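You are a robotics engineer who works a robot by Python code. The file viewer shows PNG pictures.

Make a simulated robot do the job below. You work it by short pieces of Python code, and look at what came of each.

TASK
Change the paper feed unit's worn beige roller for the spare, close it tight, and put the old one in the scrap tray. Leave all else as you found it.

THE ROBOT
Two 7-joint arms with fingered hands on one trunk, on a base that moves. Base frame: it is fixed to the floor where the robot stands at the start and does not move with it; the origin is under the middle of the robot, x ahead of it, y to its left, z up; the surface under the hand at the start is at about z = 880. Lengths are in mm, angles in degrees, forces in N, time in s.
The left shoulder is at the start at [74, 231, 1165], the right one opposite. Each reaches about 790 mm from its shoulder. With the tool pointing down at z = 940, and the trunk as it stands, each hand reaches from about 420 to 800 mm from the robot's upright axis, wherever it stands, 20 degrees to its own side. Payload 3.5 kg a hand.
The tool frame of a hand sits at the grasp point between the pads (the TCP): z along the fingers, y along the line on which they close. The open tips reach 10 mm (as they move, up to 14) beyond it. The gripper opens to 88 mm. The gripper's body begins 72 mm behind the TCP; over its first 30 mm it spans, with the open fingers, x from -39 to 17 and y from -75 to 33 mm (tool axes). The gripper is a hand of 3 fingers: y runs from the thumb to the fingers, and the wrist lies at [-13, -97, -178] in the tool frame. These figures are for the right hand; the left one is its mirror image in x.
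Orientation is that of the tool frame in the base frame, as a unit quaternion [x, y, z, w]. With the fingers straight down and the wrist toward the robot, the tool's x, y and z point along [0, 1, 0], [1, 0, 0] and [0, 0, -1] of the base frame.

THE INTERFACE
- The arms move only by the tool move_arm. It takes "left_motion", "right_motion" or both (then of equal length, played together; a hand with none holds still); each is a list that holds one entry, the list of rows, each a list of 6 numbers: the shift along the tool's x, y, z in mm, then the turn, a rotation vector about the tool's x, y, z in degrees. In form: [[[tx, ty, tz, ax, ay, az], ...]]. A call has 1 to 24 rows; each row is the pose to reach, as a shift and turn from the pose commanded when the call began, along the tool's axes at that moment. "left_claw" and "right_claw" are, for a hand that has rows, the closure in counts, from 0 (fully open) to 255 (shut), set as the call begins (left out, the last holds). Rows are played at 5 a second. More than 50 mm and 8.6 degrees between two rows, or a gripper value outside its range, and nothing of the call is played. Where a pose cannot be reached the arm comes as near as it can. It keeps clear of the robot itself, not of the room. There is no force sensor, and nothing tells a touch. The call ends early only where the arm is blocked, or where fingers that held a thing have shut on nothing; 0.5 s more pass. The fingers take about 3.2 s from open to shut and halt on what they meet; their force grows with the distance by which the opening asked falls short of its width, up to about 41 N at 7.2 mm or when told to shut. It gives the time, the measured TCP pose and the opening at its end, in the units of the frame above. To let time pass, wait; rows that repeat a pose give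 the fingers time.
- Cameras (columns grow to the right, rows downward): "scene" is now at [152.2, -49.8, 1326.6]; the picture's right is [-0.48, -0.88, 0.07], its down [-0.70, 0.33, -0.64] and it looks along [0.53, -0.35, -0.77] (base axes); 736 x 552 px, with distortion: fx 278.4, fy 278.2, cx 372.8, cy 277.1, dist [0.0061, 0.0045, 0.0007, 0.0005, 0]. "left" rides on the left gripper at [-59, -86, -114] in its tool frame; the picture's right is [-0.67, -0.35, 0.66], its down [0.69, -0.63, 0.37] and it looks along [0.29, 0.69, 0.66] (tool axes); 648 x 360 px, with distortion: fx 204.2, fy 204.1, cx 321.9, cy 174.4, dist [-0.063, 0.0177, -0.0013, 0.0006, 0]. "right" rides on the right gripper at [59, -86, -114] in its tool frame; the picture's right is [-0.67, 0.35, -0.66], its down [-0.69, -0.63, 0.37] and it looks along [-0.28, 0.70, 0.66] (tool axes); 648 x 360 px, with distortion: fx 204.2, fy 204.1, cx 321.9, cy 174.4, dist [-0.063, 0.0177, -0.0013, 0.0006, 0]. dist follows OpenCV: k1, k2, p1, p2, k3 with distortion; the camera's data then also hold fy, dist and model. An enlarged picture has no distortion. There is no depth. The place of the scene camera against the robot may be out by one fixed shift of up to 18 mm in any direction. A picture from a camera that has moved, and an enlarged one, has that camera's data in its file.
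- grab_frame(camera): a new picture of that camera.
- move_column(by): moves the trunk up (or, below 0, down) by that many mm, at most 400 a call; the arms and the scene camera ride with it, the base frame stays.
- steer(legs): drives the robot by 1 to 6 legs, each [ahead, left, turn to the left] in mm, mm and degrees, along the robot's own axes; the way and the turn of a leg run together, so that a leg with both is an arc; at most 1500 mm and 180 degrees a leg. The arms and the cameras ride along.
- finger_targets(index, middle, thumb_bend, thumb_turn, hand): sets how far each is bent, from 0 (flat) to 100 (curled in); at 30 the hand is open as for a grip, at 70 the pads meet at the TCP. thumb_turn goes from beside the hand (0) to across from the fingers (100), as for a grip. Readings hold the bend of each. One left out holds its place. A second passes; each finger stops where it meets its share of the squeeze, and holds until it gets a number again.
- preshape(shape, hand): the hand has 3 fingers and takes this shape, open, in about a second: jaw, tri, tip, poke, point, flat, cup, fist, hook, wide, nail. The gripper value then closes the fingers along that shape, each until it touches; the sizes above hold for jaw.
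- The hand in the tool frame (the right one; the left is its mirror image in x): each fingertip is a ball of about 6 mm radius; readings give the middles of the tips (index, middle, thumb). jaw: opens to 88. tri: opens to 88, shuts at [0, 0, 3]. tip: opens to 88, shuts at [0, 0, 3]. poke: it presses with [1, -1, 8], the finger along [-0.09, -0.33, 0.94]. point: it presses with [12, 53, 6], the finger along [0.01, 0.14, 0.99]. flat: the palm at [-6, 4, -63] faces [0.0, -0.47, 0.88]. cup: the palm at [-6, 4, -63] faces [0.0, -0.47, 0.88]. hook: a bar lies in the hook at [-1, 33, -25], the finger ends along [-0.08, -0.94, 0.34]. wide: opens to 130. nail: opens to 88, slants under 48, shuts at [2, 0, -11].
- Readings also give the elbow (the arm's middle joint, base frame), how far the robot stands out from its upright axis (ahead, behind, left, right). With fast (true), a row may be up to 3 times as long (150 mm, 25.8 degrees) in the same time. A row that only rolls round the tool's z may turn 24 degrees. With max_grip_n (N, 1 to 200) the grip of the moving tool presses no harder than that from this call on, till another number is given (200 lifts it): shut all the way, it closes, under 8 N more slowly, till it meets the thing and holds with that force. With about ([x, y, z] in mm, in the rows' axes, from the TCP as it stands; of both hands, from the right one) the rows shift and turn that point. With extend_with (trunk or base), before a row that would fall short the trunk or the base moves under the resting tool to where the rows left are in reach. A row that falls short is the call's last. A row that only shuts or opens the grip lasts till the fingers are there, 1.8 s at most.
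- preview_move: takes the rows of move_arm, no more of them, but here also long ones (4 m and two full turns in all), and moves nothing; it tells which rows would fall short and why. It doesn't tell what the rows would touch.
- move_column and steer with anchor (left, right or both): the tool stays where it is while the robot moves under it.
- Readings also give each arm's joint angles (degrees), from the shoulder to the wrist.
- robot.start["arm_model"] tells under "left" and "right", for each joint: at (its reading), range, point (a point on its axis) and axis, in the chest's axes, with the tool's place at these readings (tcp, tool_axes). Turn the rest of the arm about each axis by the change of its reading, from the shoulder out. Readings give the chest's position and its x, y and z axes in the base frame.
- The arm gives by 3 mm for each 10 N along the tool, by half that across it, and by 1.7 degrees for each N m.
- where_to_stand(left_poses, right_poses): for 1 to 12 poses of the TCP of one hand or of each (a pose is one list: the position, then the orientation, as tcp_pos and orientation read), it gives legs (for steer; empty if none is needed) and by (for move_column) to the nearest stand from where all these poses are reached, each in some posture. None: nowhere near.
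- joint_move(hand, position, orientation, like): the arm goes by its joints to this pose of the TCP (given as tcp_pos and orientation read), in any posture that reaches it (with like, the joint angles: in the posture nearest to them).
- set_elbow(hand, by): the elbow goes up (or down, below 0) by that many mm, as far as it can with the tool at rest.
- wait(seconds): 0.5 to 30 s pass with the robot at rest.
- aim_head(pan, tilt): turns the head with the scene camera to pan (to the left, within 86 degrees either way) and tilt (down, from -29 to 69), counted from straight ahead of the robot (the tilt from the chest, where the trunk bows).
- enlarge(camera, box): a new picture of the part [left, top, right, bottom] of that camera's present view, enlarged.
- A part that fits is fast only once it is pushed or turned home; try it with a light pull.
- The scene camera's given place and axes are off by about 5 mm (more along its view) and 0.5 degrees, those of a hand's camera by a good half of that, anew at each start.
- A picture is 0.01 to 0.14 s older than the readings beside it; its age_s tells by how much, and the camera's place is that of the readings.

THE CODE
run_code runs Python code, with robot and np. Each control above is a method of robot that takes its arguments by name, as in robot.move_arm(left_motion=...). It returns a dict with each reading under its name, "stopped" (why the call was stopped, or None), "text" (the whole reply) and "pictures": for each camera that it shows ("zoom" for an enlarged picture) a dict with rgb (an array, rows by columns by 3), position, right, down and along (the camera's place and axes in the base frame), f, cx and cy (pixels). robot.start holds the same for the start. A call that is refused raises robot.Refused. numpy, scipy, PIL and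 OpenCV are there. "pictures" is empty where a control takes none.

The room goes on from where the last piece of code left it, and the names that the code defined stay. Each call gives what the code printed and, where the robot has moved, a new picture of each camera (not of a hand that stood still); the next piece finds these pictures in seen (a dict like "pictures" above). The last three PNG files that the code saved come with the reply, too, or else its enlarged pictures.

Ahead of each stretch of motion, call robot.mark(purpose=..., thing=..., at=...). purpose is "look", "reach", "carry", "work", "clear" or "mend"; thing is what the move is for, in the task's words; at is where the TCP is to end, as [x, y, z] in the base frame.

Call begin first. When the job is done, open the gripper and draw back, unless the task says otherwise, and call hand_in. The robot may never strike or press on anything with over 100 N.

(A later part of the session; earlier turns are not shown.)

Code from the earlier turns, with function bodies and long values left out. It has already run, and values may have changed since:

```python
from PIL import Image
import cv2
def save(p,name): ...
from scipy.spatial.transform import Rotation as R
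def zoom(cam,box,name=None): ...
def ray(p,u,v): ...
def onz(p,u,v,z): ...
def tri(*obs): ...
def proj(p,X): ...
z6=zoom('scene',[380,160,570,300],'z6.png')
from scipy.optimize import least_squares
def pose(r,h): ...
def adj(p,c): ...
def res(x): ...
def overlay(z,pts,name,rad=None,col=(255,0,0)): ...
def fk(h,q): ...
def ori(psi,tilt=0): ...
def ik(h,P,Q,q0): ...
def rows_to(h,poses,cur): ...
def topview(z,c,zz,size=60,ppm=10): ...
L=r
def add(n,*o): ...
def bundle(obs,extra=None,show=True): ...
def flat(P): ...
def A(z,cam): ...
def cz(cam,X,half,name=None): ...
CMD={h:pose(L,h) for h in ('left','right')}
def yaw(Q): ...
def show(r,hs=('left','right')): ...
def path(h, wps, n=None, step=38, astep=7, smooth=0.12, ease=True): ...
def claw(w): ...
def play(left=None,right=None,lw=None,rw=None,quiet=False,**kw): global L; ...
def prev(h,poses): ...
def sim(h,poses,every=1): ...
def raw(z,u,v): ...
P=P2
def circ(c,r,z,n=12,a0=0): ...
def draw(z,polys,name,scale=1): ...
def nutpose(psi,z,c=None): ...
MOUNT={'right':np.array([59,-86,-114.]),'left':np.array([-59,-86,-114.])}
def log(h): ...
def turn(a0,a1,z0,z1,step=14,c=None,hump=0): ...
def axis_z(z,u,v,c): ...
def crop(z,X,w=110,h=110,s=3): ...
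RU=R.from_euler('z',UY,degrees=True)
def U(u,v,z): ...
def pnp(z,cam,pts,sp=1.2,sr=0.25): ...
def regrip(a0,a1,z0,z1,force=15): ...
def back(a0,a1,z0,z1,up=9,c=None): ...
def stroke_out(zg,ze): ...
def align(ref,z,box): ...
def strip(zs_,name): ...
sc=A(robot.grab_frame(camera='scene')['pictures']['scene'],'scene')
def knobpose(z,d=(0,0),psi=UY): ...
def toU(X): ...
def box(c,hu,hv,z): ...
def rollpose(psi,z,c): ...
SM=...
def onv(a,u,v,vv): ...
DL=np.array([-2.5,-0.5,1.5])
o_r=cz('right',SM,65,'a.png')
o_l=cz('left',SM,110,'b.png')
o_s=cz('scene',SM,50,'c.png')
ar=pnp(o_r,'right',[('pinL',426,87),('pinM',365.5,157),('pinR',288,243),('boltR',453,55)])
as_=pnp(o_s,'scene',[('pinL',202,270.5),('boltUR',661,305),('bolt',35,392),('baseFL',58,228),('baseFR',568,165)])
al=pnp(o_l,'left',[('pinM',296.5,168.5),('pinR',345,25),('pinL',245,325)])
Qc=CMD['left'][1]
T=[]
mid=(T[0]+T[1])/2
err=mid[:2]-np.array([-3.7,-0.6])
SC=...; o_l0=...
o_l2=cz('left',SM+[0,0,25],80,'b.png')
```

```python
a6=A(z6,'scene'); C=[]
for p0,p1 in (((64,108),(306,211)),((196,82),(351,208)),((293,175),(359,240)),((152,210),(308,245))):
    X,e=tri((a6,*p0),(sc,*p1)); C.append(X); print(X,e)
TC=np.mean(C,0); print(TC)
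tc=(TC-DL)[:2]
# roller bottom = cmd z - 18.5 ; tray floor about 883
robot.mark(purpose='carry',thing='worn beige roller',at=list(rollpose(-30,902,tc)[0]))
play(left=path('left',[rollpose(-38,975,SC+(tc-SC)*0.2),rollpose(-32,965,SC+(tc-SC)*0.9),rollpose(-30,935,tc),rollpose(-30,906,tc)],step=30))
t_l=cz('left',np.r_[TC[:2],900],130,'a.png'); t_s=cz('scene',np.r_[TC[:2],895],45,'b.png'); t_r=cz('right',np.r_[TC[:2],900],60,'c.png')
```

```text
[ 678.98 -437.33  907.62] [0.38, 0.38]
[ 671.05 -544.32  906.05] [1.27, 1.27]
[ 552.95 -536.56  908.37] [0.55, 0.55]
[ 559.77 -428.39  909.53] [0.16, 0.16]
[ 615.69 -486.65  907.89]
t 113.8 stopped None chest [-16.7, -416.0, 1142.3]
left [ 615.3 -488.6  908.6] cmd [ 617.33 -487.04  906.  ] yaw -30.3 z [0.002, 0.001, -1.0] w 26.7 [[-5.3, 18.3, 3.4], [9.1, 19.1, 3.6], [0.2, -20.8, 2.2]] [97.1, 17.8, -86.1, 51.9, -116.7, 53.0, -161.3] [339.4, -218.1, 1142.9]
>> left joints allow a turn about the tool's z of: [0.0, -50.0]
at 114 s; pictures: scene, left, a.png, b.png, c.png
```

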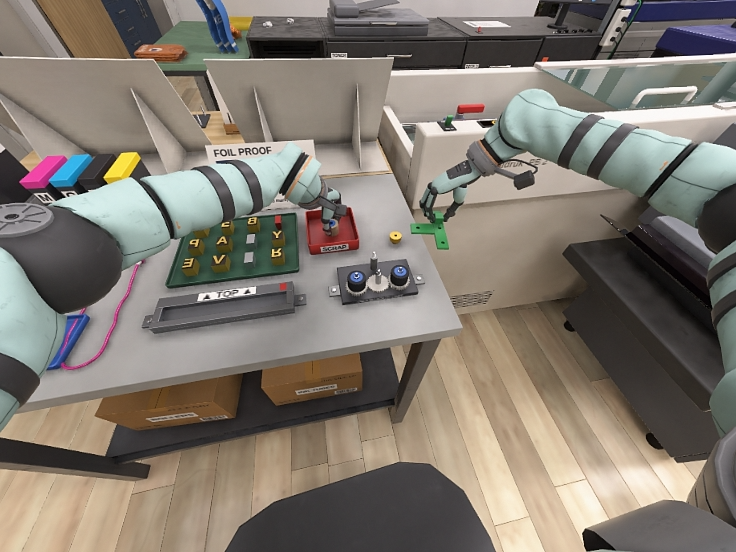

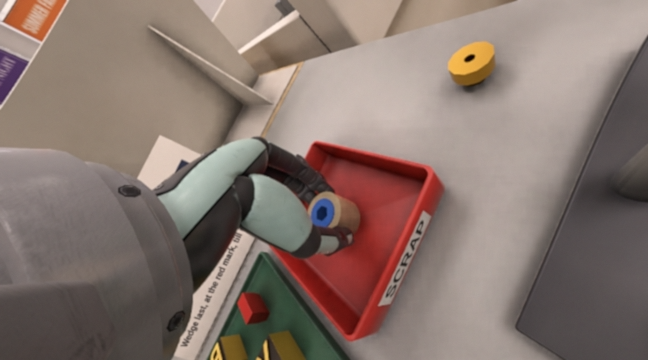

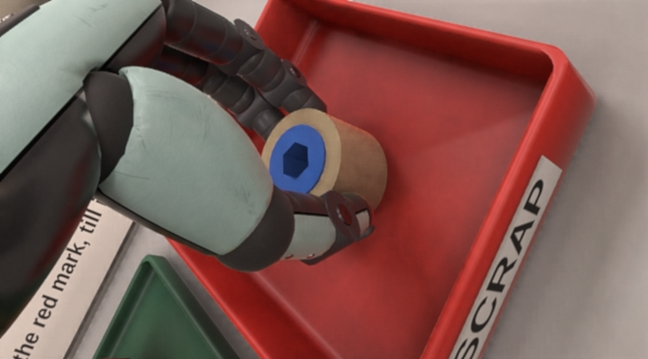

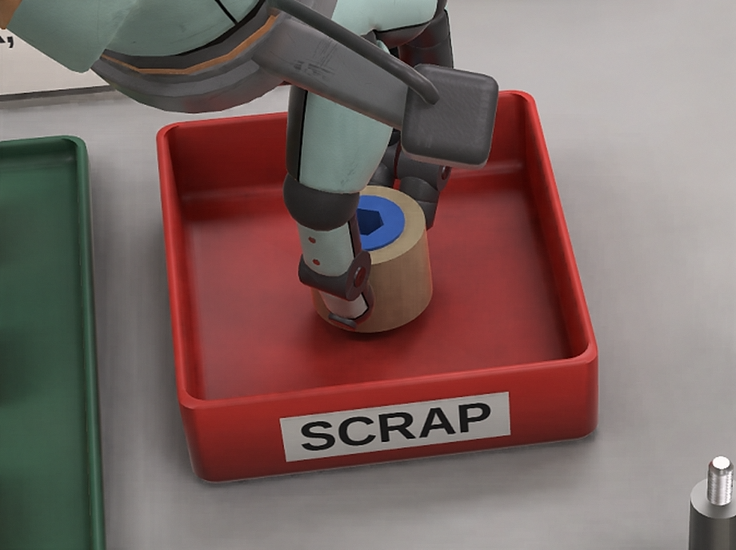

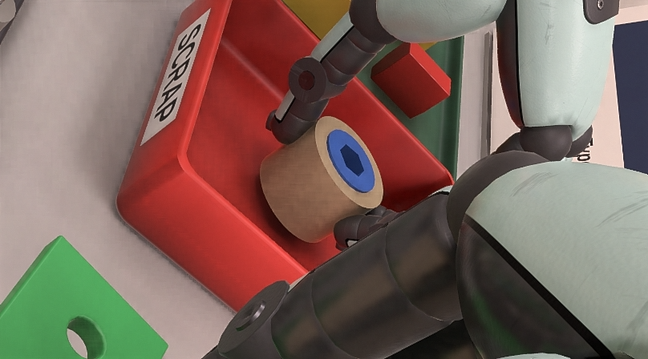

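```python
sh_s=cz('scene',U(0,0,910),45)
as_=A(sh_s,'scene')
Image.fromarray(np.hstack([topview(as_,U(0,0,0),894.3,30,18),topview(as_,U(0,0,0),921.5,30,18)])).save('c.png')
play(left=[rollpose(-30,903,tc),rollpose(-30,901.7,tc)],quiet=True)
robot.mark(purpose='clear',thing='worn beige roller',at=list(rollpose(-25,950,tc)[0]))
play(left=[CMD['left']],lw=50,quiet=True)
SP=(P['spare']-DL)[:2]; PSI_S=47.3
pl=path('left',[rollpose(-26,965,tc),([560,-380,990],ori(-5)),([490,-120,990],ori(30)),rollpose(45,970,SP),rollpose(PSI_S,925,SP)],step=42)
r=robot.preview_move(left_motion=[rows_to('left',pl,CMD['left'])]); print(len(pl),r['text'])
if 'short' not in r['text']:
    robot.mark(purpose='reach',thing='spare roller',at=list(rollpose(PSI_S,900,SP)[0]))
    play(left=pl); log('left')
    s_l=cz('left',P['spare'],100,'a.png'); s_s=cz('scene',P['spare'],50,'b.png')
```

```text
19 every row is in reach
left fingertips at the last pose, as now bent (base frame): [[486.0, 31.0, 924.0], [475.0, 41.0, 924.0], [439.0, -12.0, 924.0]]
t 120.8 stopped None chest [-17.8, -414.1, 1141.9]
left [460.7  12.1 928.6] cmd [461.61  11.26 925.  ] yaw 47.3 z [-0.001, -0.002, -1.0] w 51.5 [[-5.5, 31.0, 2.7], [9.7, 31.4, 2.4], [-0.1, -31.9, 3.3]] [95.3, 92.4, -102.7, 114.4, -146.7, 80.2, -100.4] [163.3, 90.1, 1227.2]
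>> left joints allow a turn about the tool's z of: [50.0, -290.0]
 cam in read tool [ -60.79  -87.07 -114.29] in cmd tool [ -59.46  -86.86 -118.1 ]
at 121 s; pictures: scene, left, c.png, a.png, b.png
```

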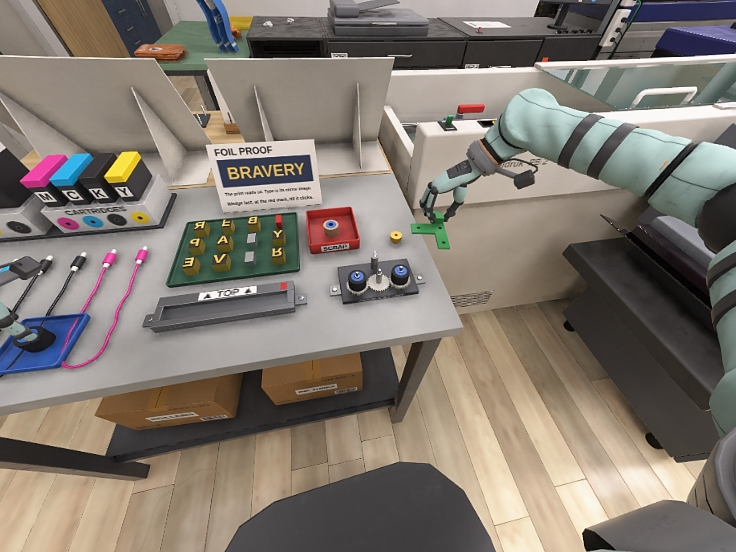

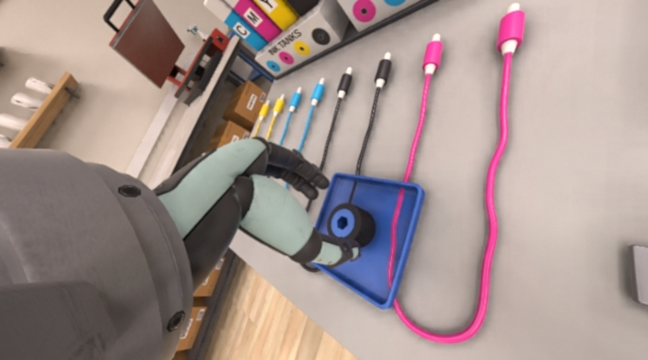

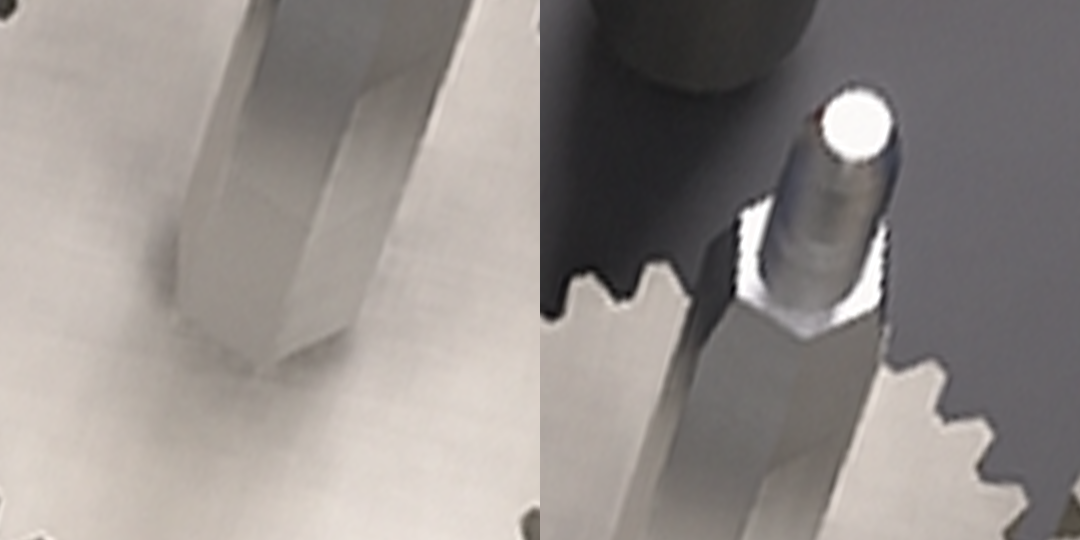

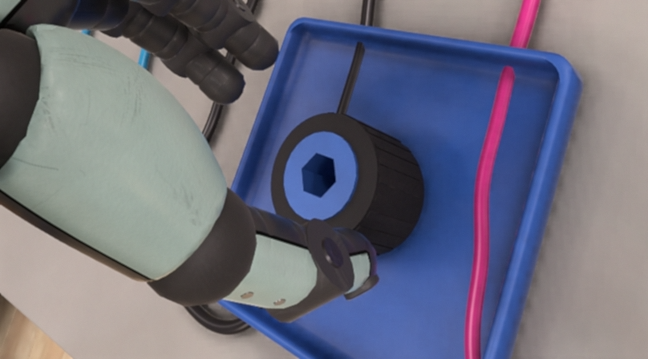

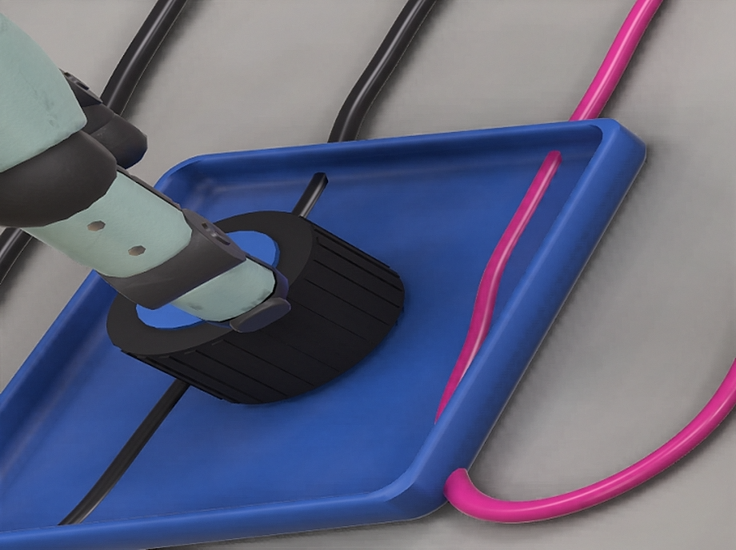

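```python
def toolcam(z,h):
    q=dict(z); s=1 if h=='right' else -1
    q['position']=MOUNT[h].copy()
    M=np.array([[-0.6695,0.348*s,-0.656*s],[-0.686*s,-0.6285,0.367],[-0.2845*s,0.6955,0.66]]); Uu,_,Vt=np.linalg.svd(M); M=Uu@Vt
    q['right'],q['down'],q['along']=M; return q
def hubedges(z,uv):
    im=z['rgb'].astype(float); b=im[...,2]-im[...,0]; b=cv2.GaussianBlur(b,(0,0),0.7)
    from scipy.ndimage import map_coordinates
    inn=[];out=[]
    for t in np.radians(np.arange(0,360,4)):
        r=np.arange(0,90,0.25); d=np.array([np.cos(t),np.sin(t)]); pr=map_coordinates(b,[uv[1]+r*d[1],uv[0]+r*d[0]],order=1)
        top=np.percentile(pr,90); hi=pr>0.62*top
        if not hi.any() or hi[0]: continue
        i0=hi.argmax(); i1=i0+(pr[i0:]<0.5*top).argmax()
        inn.append(uv+r[i0]*d); out.append(uv+r[i1]*d)
    return np.array(inn),np.array(out)
def fithub(cam,uv,X0,nrm=(0,0,1),tilt=False):
    inn,out=hubedges(cam,np.array(uv,float)); o=cam['position']
    Do=np.array([ray(cam,*p)[1] for p in out]); Di=np.array([ray(cam,*p)[1] for p in inn])
    def loc(x,D):
        Rt=R.from_rotvec(np.radians([x[3],x[4],0])); n=Rt.apply(nrm); X=o+D*((x[:3]-o)@n/(D@n))[:,None]; return Rt.inv().apply(X-x[:3])
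    def f(x):
        a=loc(x,Do); b=loc(x,Di); ang=(np.degrees(np.arctan2(b[:,1],b[:,0]))-x[5])%60-30
        return np.r_[np.hypot(a[:,0],a[:,1])-11.5,np.hypot(b[:,0],b[:,1])*np.cos(np.radians(ang))-x[6],x[3:5]*(0.001 if tilt else 10)]
    s=min((least_squares(f,np.r_[X0,0,0,a0,5.2],loss='cauchy',f_scale=0.15) for a0 in (0,20,40)),key=lambda s:s.cost)
    x=s.x; x[5]%=60; return x,np.median(np.abs(s.fun))
for n,z,uv,z0 in (('old open',o_l0,(322,175),-6),('old lifted',o_l2,(248,161),-6),('old tray',t_l,(296,161),-6),('spare',s_l,(319,175),21)):
    c=toolcam(z,'left'); X0=onz(c,*uv,z0); print(n,X0,fithub(c,uv,X0),fithub(c,uv,X0,tilt=True))
print(onz(toolcam(o_l,'left'),322.5,178.5,13))
```

```text
old open [ 1.23 -1.74 -6.  ] (array([ 3.11,  0.8 , -3.7 , -0.  ,  0.  , 52.73,  5.31]), np.float64(0.10065559466325613)) (array([ -2.27,  -5.1 , -12.65,  -1.51,  -4.26,  59.43,   3.92]), np.float64(0.08969184465624358))
old lifted [ 1.98 -0.84 -6.  ] (array([ 3.7 ,  1.4 , -3.33, -0.  ,  0.  , 56.51,  5.  ]), np.float64(0.07501751287326375)) (array([ 4.29,  2.25, -2.23, -0.43,  0.85, 56.65,  5.01]), np.float64(0.07651905914949797))
old tray [ 2.52 -1.05 -6.  ] (array([ 4.76,  2.55, -1.99, -0.  , -0.  , 55.48,  4.74]), np.float64(0.1236976710786406)) (array([ 5.48,  3.6 , -0.65, -1.72, -0.96, 53.94,  4.76]), np.float64(0.10247771106722059))
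spare [ 4.1  -1.16 21.  ] (array([ 2.53, -3.09, 17.71, -0.  ,  0.  , 55.58,  4.72]), np.float64(0.11409513374145153)) (array([ 3.83, -1.37, 20.45, -1.47,  2.06, 55.61,  4.74]), np.float64(0.06442761472827829))
[ 0.53 -0.66 13.  ]
at 121 s; pictures: none, as the robot has not moved
```

```python
SP=SP+CMD['left'][1].apply([1.7,-0.6,0])[:2]
play(left=path('left',[rollpose(PSI_S,898.8,SP)],n=4),lw=46,quiet=True)
HB=lambda: CMD['left'][0]+[0,0,7]
s_l0=cz('left',HB(),80,'a.png')
play(left=[CMD['left']],lw=0,max_grip_n=12)
s_l1=cz('left',HB(),80,'b.png')
if L['left_grip_width']>22:
    robot.mark(purpose='carry',thing='spare roller',at=list(rollpose(-40,913,SC)[0]))
    play(left=[rollpose(PSI_S,z,SP) for z in (903,912,926)])
    s_l2=cz('left',HB(),80,'c.png')
```

```text
t 123.7 stopped None chest [-17.7, -414.1, 1141.9]
left [459.5  13.  902.2] cmd [459.95  11.97 898.8 ] yaw 47.1 z [-0.001, -0.002, -1.0] w 26.4 [[-5.8, 19.2, 3.5], [10.3, 18.0, 2.9], [-0.2, -20.5, 1.4]] [91.7, 90.8, -103.2, 113.7, -149.1, 77.4, -96.3] [166.6, 86.8, 1216.3]
>> left joints allow a turn about the tool's z of: [50.0, -290.0]
t 124.8 stopped None chest [-17.9, -414.2, 1141.9]
left [460.   11.5 928.4] cmd [459.95  11.97 926.  ] yaw 47.1 z [-0.001, -0.002, -1.0] w 26.9 [[-5.8, 19.2, 3.5], [10.3, 18.0, 2.9], [-0.2, -20.5, 1.4]] [94.6, 92.8, -102.1, 114.8, -146.9, 80.3, -100.5] [157.6, 89.9, 1221.8]
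>> left joints allow a turn about the tool's z of: [50.0, -290.0]
at 125 s; pictures: scene, left, a.png, b.png, c.png
```

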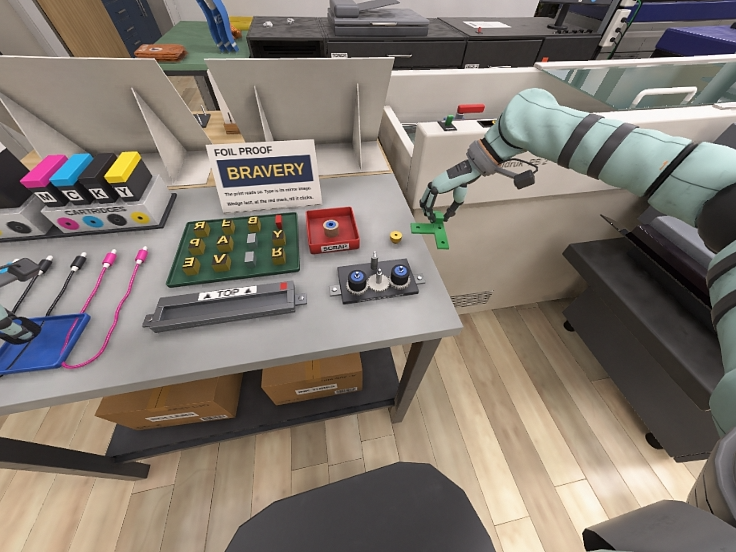

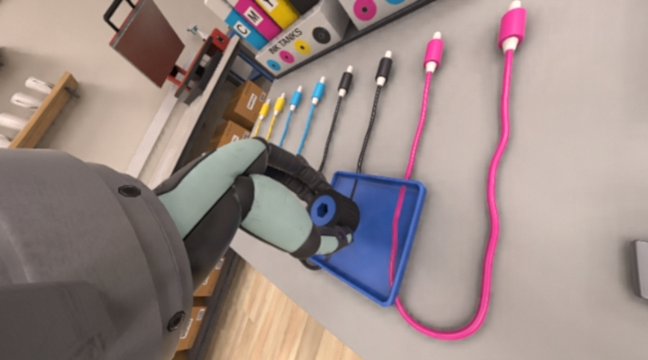

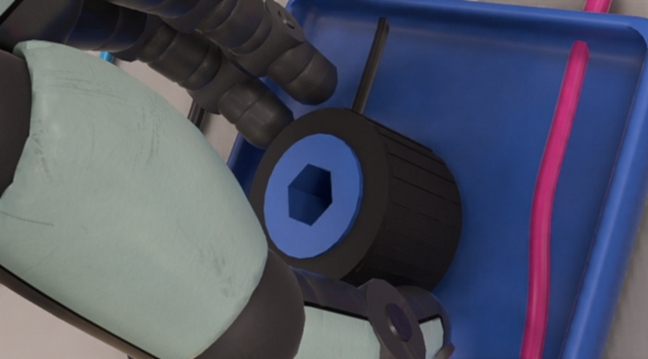

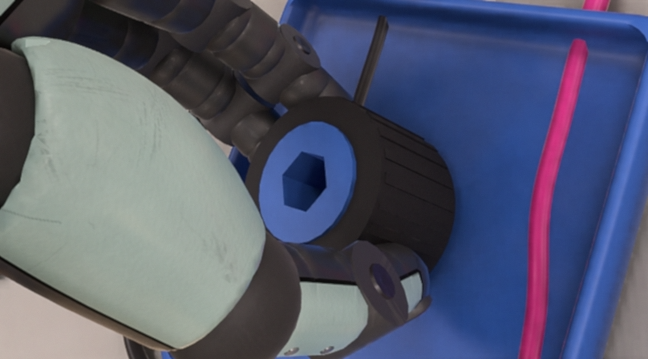

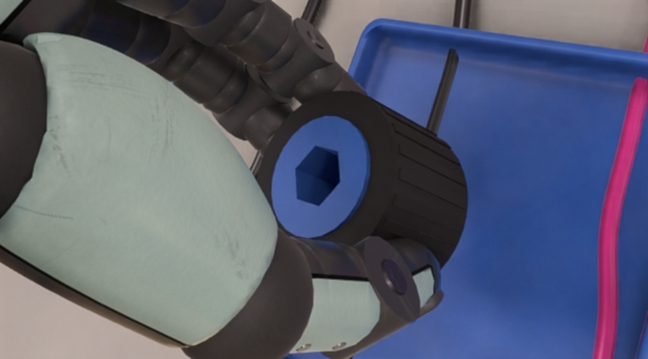

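```python
pl=path('left',[rollpose(44,975,SP+[0,-25]),([455,-250,995],ori(12)),rollpose(-34,985,SC+[0,30]),rollpose(-40,970,SC),rollpose(-40,955,SC)],step=42)
r=robot.preview_move(left_motion=[rows_to('left',pl,CMD['left'])]); print(len(pl),r['text'])
if 'short' not in r['text']:
    play(left=pl); log('left')
    i_r=cz('right',SM+[0,0,15],80,'a.png'); i_l=cz('left',SM+[0,0,25],80,'b.png'); i_s=cz('scene',SM,50,'c.png')
```

```text
18 every row is in reach
left fingertips at the last pose, as now bent (base frame): [[451.0, -565.0, 954.0], [460.0, -553.0, 954.0], [424.0, -536.0, 955.0]]
t 129.5 stopped None chest [-17.3, -416.0, 1143.1]
left [ 440.1 -550.3  957.4] cmd [ 442.09 -549.92  955.  ] yaw -40.4 z [0.001, 0.003, -1.0] w 26.4 [[-5.8, 19.2, 3.5], [10.1, 19.9, 3.4], [-0.2, -20.5, 1.4]] [106.7, 25.0, -87.8, 94.4, -132.9, 64.4, -133.1] [341.4, -197.1, 1202.8]
>> left joints allow a turn about the tool's z of: [20.0, -80.0]
 cam in read tool [ -59.23  -84.69 -113.78] in cmd tool [ -60.58  -86.22 -116.1 ]
at 130 s; pictures: scene, left, a.png, b.png, c.png
```

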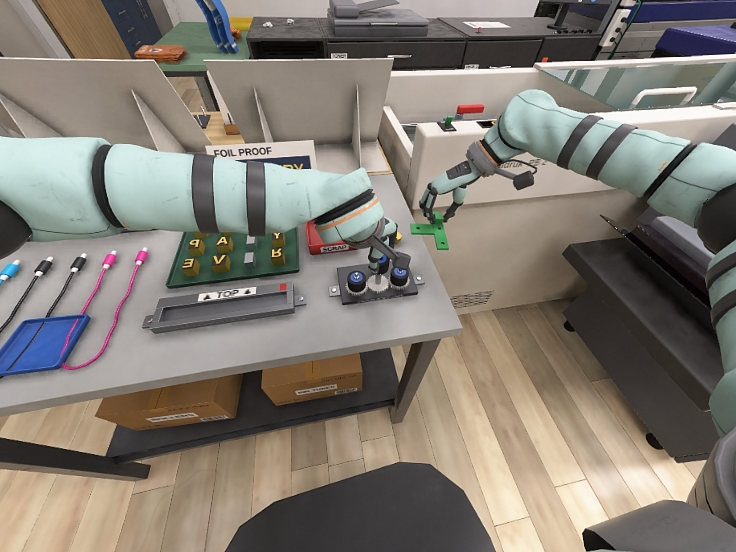

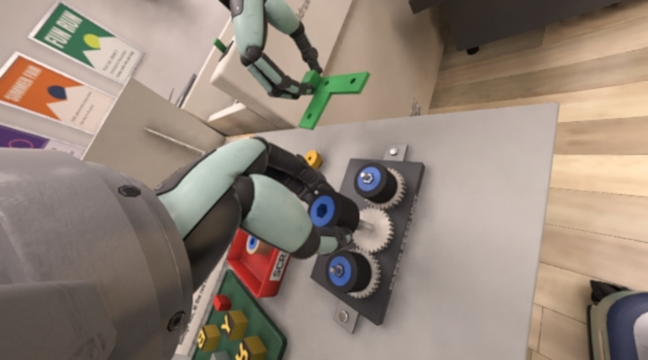

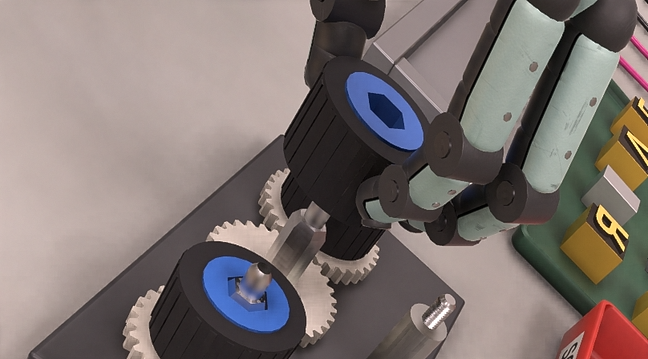

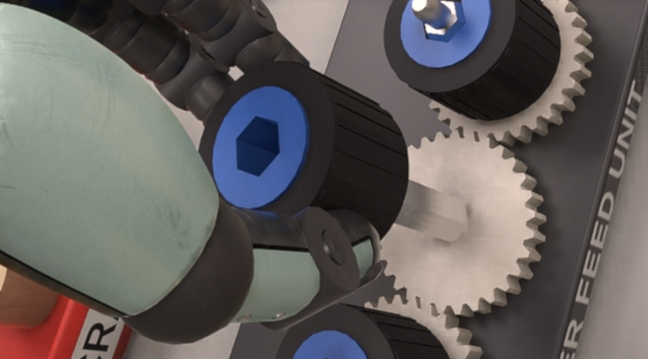

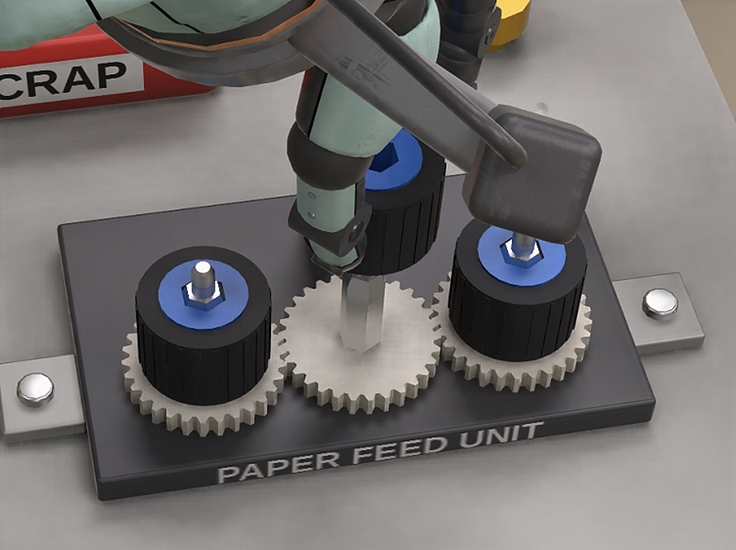

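```python
ar=pnp(i_r,'right',[('pinR',264,267),('stud',449,298),('baseNL',281,134),('baseFL',466,303)])
as_=pnp(i_s,'scene',[('pinL',202.5,267),('boltUR',659.5,301),('bolt',35,388),('baseFL',58,225),('baseNR',656,399),('baseNL',98,480)])
i_lw=cz('left',SM+[0,0,5],165,'c.png')
al=pnp(i_l,'left',[('pinR',421,4),(U(0,-42.2,920.2),446,22),(U(0,0,894.3),449,220)])
X,e=tri((ar,386,111),(al,258,146.5)); print(toU(X),e)
print(fithub(ar,(386,111),X)[0],fithub(al,(258,146.5),X)[0])
print(fithub(ar,(386,111),X,tilt=True)[0],fithub(al,(258,146.5),X,tilt=True)[0])
pol=[circ(X,17,X[2]-1,48),circ(X,17,X[2]-25,48),circ(X,11.5,X[2],48),circ(X,6,X[2],6,-4)]
draw(ar,pol,'t1.png',2); draw(al,pol,'t2.png',2); draw(as_,pol,'t3.png',2)
Image.fromarray(np.hstack([np.array(Image.open('t1.png'))[60:560,500:950],np.array(Image.open('t2.png'))[80:580,370:870],np.array(Image.open('t3.png'))[150:650,550:950]])).save('a.png')
import os
for f in ('t1.png','t2.png','t3.png'): os.remove(f)
```

```text
pnp [-0.43  2.94 -1.11  0.55 -0.07  0.19] res [-0.9  0.6  1.1  1.4  0.5 -0.9 -0.5 -1.4]
  pnp [-0.3   1.01 -0.71  0.08  0.04  0.12] res [-0.  -1.1  1.  -1.4  0.3 -1.8  0.5 -0.3 -1.8  1.2  0.1  3.4]
  pnp [-0.23 -0.18 -1.12 -0.06  0.03 -0.1 ] res [-0.   0.5 -0.2 -1.   0.2  0.5]
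[  0.46  -0.8  964.43] [0.02, 0.02]
[ 440.97 -554.24  966.12    2.32   -0.     55.44    4.18] [ 439.94 -550.87  965.91    0.     -0.     55.99    4.77]
[ 440.93 -554.44  966.22    2.27   -0.51   59.54    4.02] [ 440.29 -550.9   965.55    1.33   -0.42   56.33    4.76]
at 130 s; pictures: c.png, a.png
```

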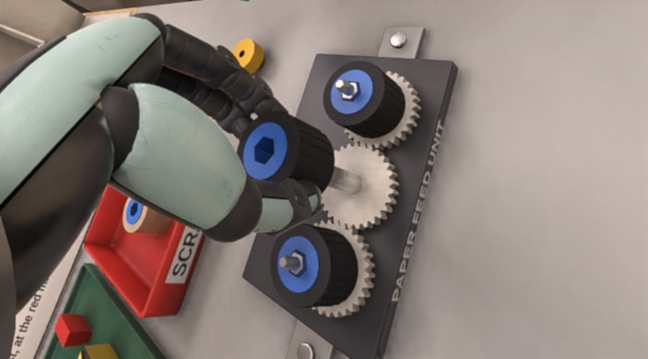

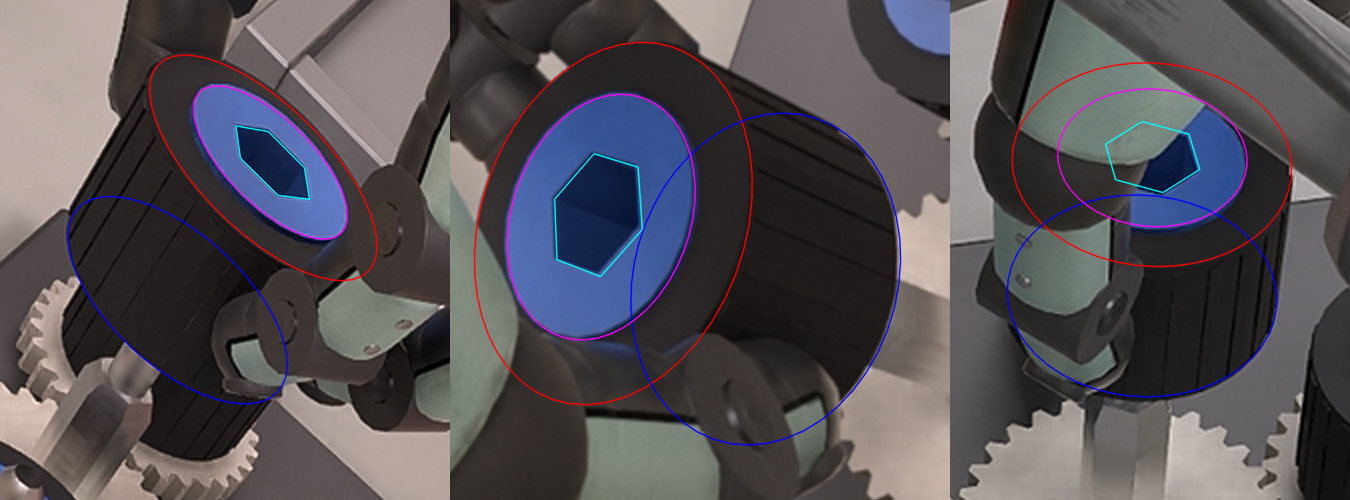

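```python
SC2=SC+RU.apply([-0.5,0.8,0])[:2]
robot.mark(purpose='work',thing='spare roller',at=list(rollpose(-40,910,SC2)[0]))
play(left=[rollpose(-40,z,SC2) for z in (953,949,944,940,937,934,931)])
i_r=cz('right',SM+[0,0,15],80,'a.png'); i_l=cz('left',SM+[0,0,15],90,'b.png'); i_s=cz('scene',SM,50,'c.png')
```

```text
t 131.2 stopped None chest [-19.7, -414.8, 1143.3]
left [ 441.2 -548.2  939.9] cmd [ 441.64 -549.08  931.  ] yaw -40.2 z [0.009, -0.0, -1.0] w 27.3 [[-5.3, 17.4, 3.5], [10.1, 18.2, 2.9], [0.4, -20.9, 2.3]] [104.8, 24.1, -89.1, 94.0, -135.4, 63.1, -131.3] [341.6, -197.5, 1190.3]
>> left joints allow a turn about the tool's z of: [20.0, -80.0]
at 131 s; pictures: scene, left, a.png, b.png, c.png
```

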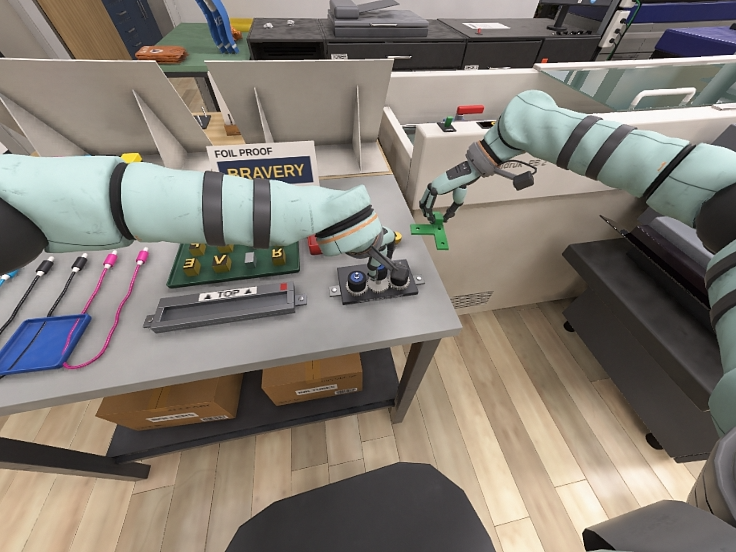

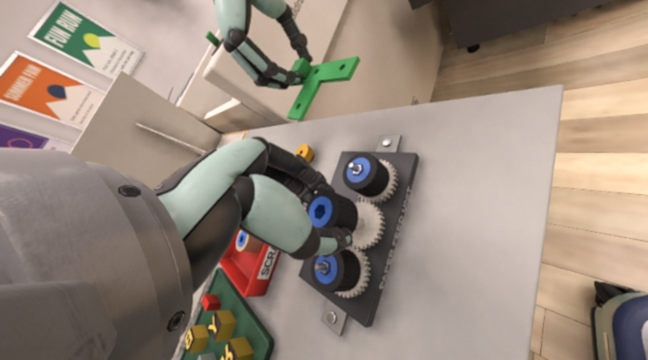

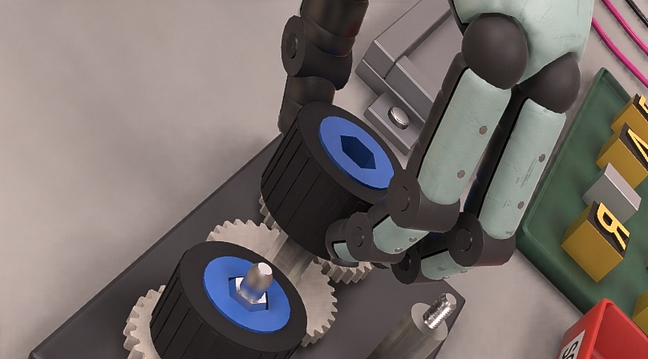

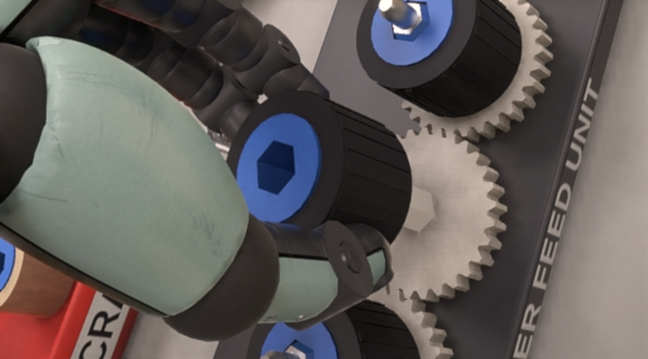

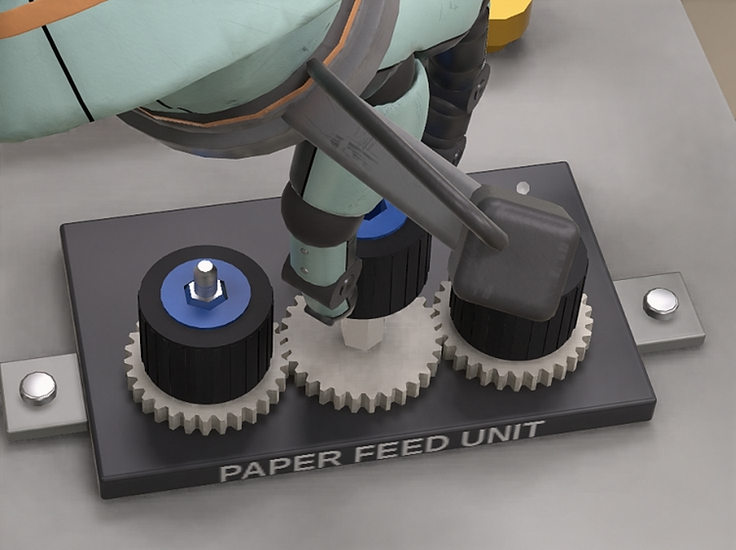

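```python
ar=pnp(i_r,'right',[('pinR',265,268),('stud',449,298),('baseNL',281,134),('baseFL',466,303),('boltR',400,116)])
as_=pnp(i_s,'scene',[('pinL',205,266),('boltUR',660.5,300),('bolt',38,387),('baseFL',61,224),('baseFR',569,161)])
al=pnp(i_l,'left',[('pinR',386,4),(U(0,-42.2,920.2),412,22),(U(0,0,894.3),417,210),('pinL',269,359)])
X,e=tri((ar,357.5,152),(al,276,167.5)); print(toU(X),e)
print(fithub(al,(276,167.5),X)[0],fithub(al,(276,167.5),X,tilt=True)[0])
def multi(items,pol,name,s=2,w=125,h=125):
    out=[]
    for a,c in items:
        im=cv2.resize(a['rgb'],None,fx=s,fy=s,interpolation=cv2.INTER_CUBIC)
        im=(255*(im/255.)**0.7).astype(np.uint8)
        for i,Pp in enumerate(pol): cv2.polylines(im,[np.round(((proj(a,Pp)+0.5)*s-0.5)*16).astype(np.int32)],True,[(255,0,0),(0,0,255),(255,0,255),(0,255,255)][i%4],1,cv2.LINE_AA,4)
        u,v=proj(a,c)[0]; out.append(cv2.warpAffine(im,np.array([[1,0,-round(s*(u-w))],[0,1,-round(s*(v-h))]],float),(2*w*s,2*h*s)))
    Image.fromarray(np.hstack(out)).save(name)
C0=U(0,0,0)
pol=[circ(C0,17,X[2]-1,48),circ(C0,17,X[2]-25,48),circ(C0,11.5,X[2],48),circ(C0,6,X[2],6,-4),circ(C0,5.77,894.3,6,-4)]
multi([(a,X-[0,0,14]) for a in (ar,al,as_)],pol,'a.png')
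```

```text
pnp [-0.71  2.65 -1.76  0.39 -0.08  0.3 ] res [-1.4  1.1  1.6  1.7  0.2 -2.6 -0.4 -2.9  0.2  2.5]
  pnp [ 0.29 -0.55  0.13 -0.04 -0.03  0.07] res [-0.1  0.1  1.7  0.2 -0.1 -1.1  0.2  0.6 -1.8  0.2]
  pnp [ 0.32  0.58 -4.54  0.12  0.08  0.02] res [ 1.1  0.8 -0.2 -0.4  0.3 -2.3 -1.1  1.6]
[ -0.13   2.65 947.9 ] [0.36, 0.36]
[ 436.46 -546.95  952.85   -0.     -0.     56.68    4.73] [ 438.58 -547.17  950.71   -1.12   -1.27   56.25    4.77]
at 131 s; pictures: a.png
```

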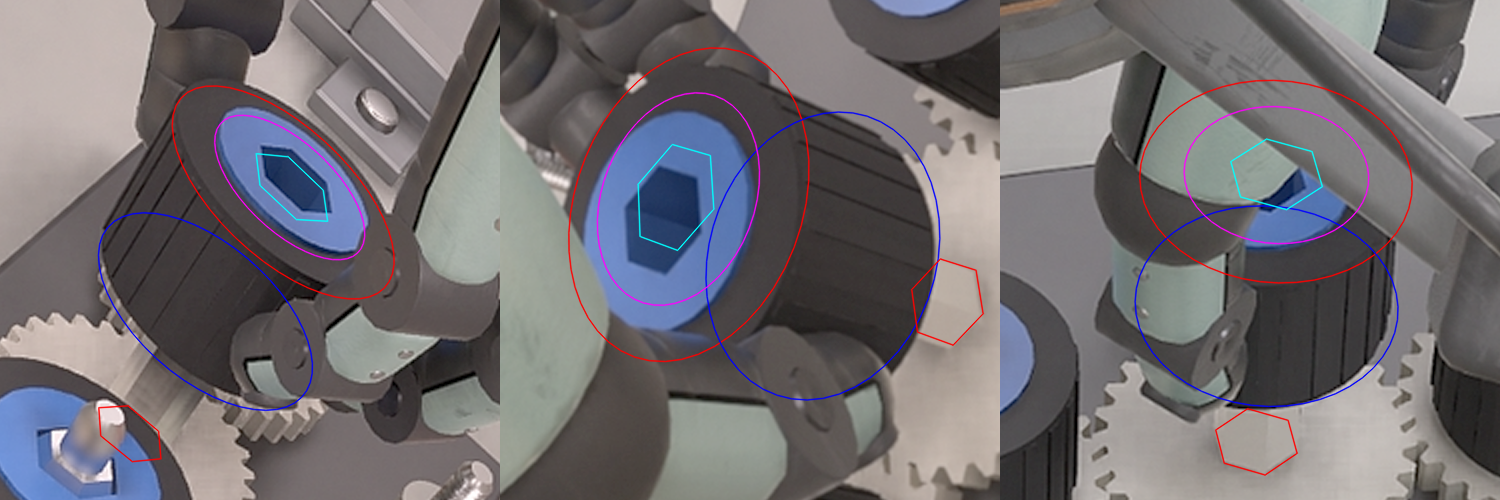

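```python
robot.mark(purpose='mend',thing='spare roller',at=list(rollpose(-40,939,SC2)[0]))
SC3=SC2+RU.apply([0.2,-1.7,0])[:2]
play(left=[rollpose(-40,936,SC2),rollpose(-40,939,(SC2+SC3)/2),rollpose(-40,938,SC3)])
i_r=cz('right',SM+[0,0,15],80,'a.png'); i_l=cz('left',SM+[0,0,15],100,'b.png'); i_s=cz('scene',SM,50,'c.png')
```

```text
t 132.0 stopped None chest [-17.1, -416.1, 1142.0]
left [ 439.9 -550.8  940.6] cmd [ 441.73 -550.79  938.  ] yaw -40.2 z [0.002, 0.005, -1.0] w 27.1 [[-5.0, 19.0, 3.6], [10.1, 18.2, 2.9], [0.4, -20.9, 2.3]] [105.3, 23.9, -89.0, 93.9, -134.9, 63.4, -131.5] [341.2, -201.2, 1195.6]
>> left joints allow a turn about the tool's z of: [20.0, -80.0]
at 132 s; pictures: scene, a.png, b.png, c.png
```

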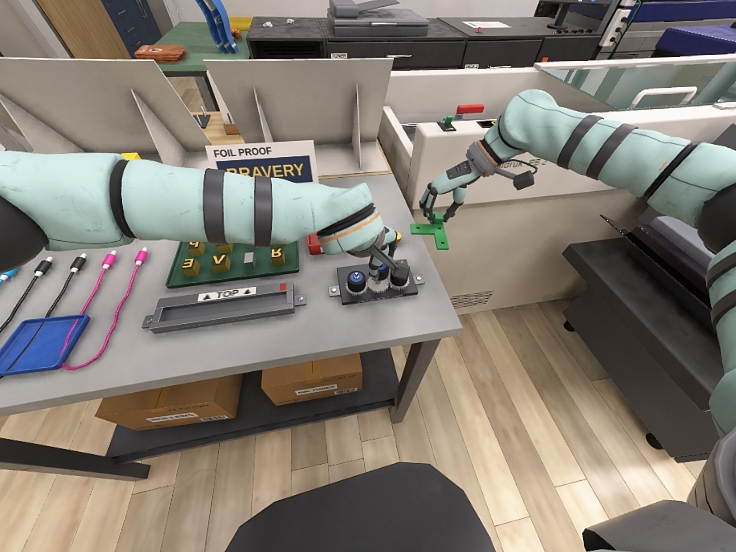

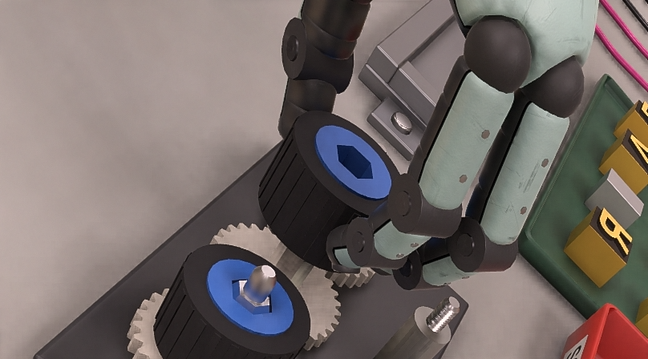

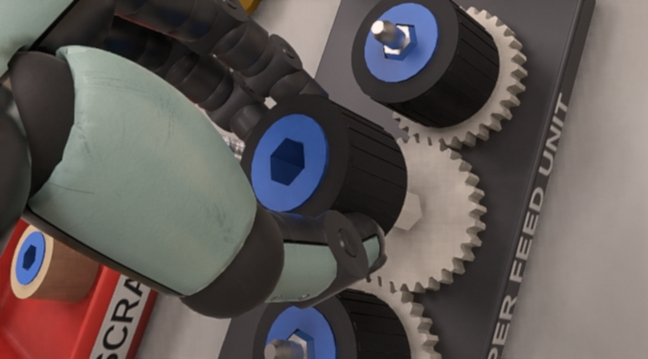

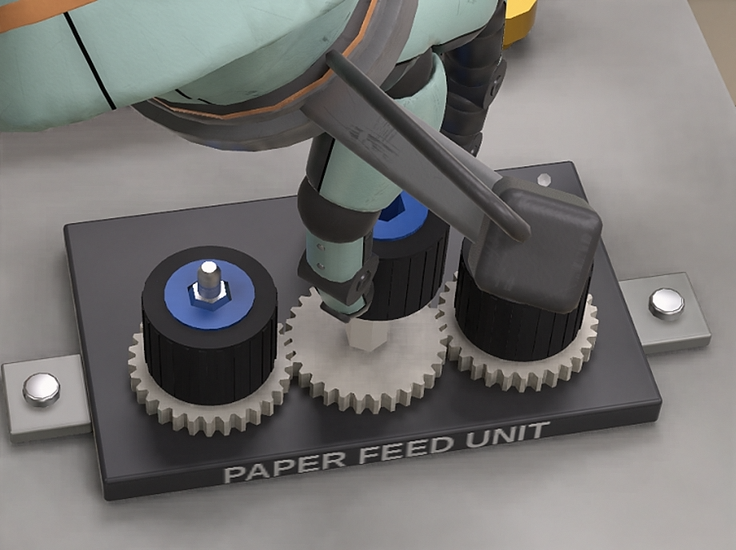

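```python
ar=pnp(i_r,'right',[('pinR',268.5,271.5),('stud',452.5,301.5),('baseFL',469,307),('boltR',403,120)])
as_=pnp(i_s,'scene',[('pinL',208.5,267),('boltUR',666,301),('bolt',41,388),('baseFL',64,225),('baseFR',573,161)])
al=pnp(i_l,'left',[('pinR',378,27),(U(0,-42.2,920.2),401.5,42),(U(0,0,894.3),406,210),('pinL',271,351)])
X,e=tri((ar,354.5,162),(al,288,161.5)); print(toU(X),e)
pol=[circ(C0,17,X[2]-1,48),circ(C0,17,X[2]-25,48),circ(C0,11.5,X[2],48),circ(C0,6,X[2],6,-4),circ(C0,5.77,894.3,6,-4)]
multi([(a,X-[0,0,14]) for a in (ar,al,as_)],pol,'a.png')
```

```text
pnp [-1.53  0.46 -1.14  0.24  0.1   0.1 ] res [-1.4 -0.1  1.4  1.7 -0.6 -3.3  0.7  1.3]
  pnp [-0.04 -0.27 -0.06 -0.02  0.02  0.06] res [-0.3  0.2  1.2 -0.1 -0.2 -0.7  0.3  0.2 -1.   0.3]
  pnp [ 0.89 -0.8  -2.05  0.09  0.1  -0.06] res [ 0.7 -0.1 -0.5 -0.3  0.1 -0.3 -0.2  0.5]
[ -0.38  -1.31 946.91] [0.13, 0.13]
at 132 s; pictures: a.png
```

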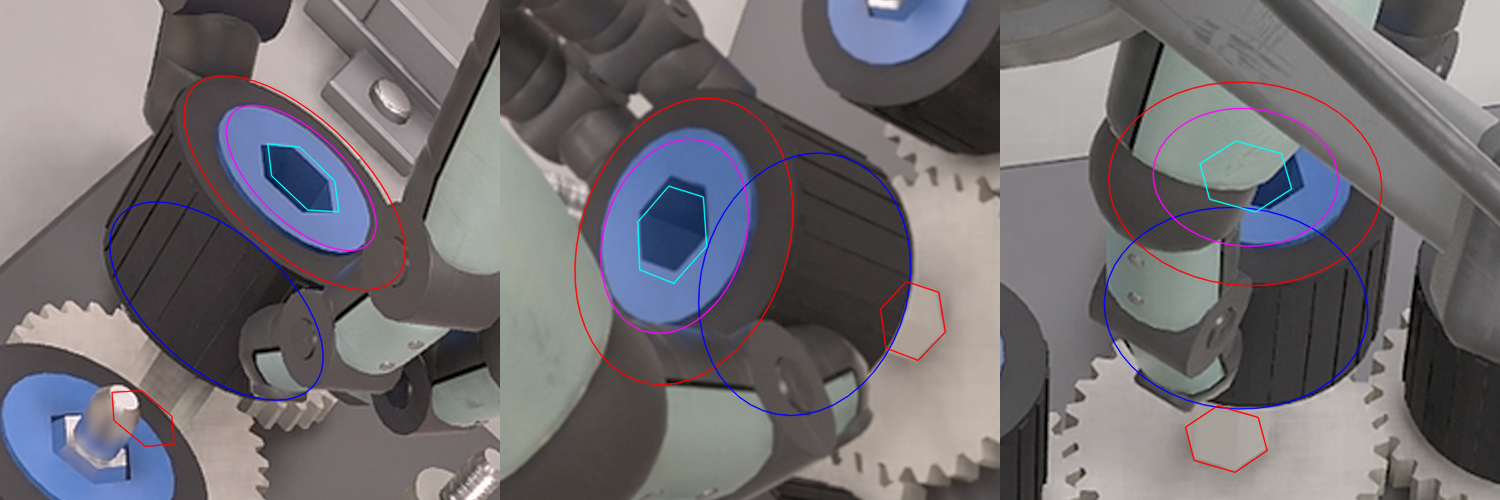

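```python
robot.mark(purpose='work',thing='spare roller',at=list(rollpose(-40,910,SC3)[0]))
SC4=SC3+RU.apply([0.2,0.6,0])[:2]
play(left=[rollpose(-40,937,(SC3+SC4)/2),rollpose(-40,935.5,SC4),rollpose(-40,934,SC4)])
i_r=cz('right',SM+[0,0,15],80,'a.png'); i_l=cz('left',SM+[0,0,15],100,'b.png'); i_s=cz('scene',SM,50,'c.png')
```

```text
t 132.9 stopped None chest [-17.0, -416.0, 1142.1]
left [ 440.8 -550.9  937.2] cmd [ 441.97 -550.21  934.  ] yaw -40.2 z [0.002, 0.005, -1.0] w 27.1 [[-5.0, 19.0, 3.6], [10.1, 18.2, 2.9], [0.4, -20.9, 2.3]] [104.8, 23.9, -89.2, 93.9, -135.3, 63.0, -131.2] [344.2, -197.2, 1192.0]
>> left joints allow a turn about the tool's z of: [20.0, -80.0]
at 133 s; pictures: scene, left, a.png, b.png, c.png
```

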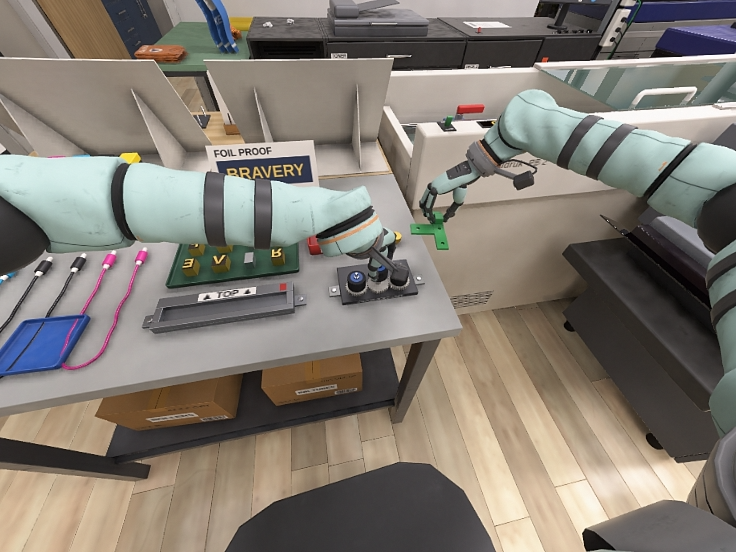

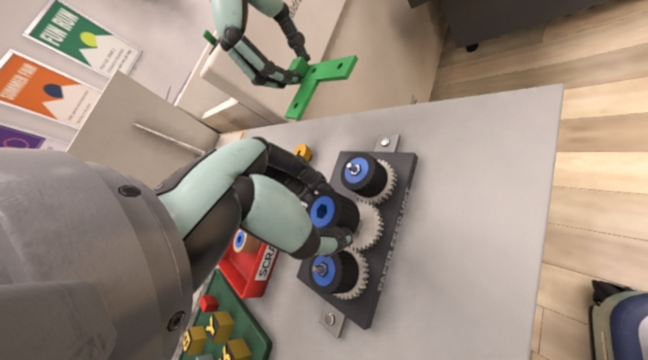

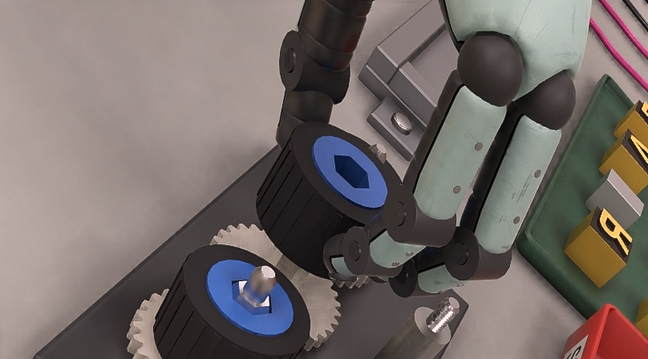

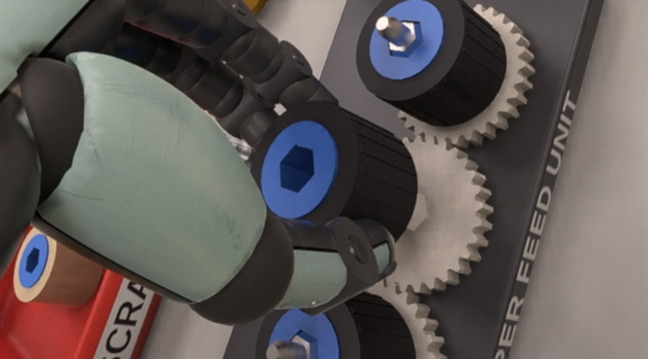

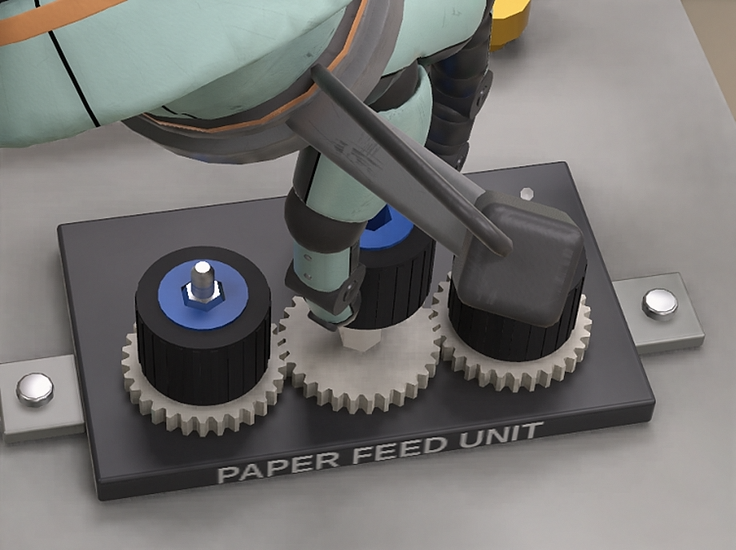

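```python
SC5=SC4+RU.apply([0.1,0.3,0])[:2]
play(left=[rollpose(-40,z,SC5) for z in (931,927,922,917,913,910.5,909.3)])
i_r=cz('right',SM,70,'a.png'); i_l=cz('left',SM,100,'b.png'); i_s=cz('scene',SM,50,'c.png')
```

```text
t 134.5 stopped None chest [-17.0, -416.0, 1142.1]
left [ 441.  -549.4  913.7] cmd [ 442.09 -549.92  909.3 ] yaw -40.2 z [0.005, 0.004, -1.0] w 27.2 [[-5.0, 19.0, 3.6], [9.3, 18.3, 3.6], [-0.4, -21.0, 2.8]] [102.6, 22.8, -90.7, 93.2, -138.1, 61.6, -129.3] [344.8, -200.4, 1179.7]
>> left joints allow a turn about the tool's z of: [30.0, -80.0]
at 135 s; pictures: scene, left, a.png, b.png, c.png
```

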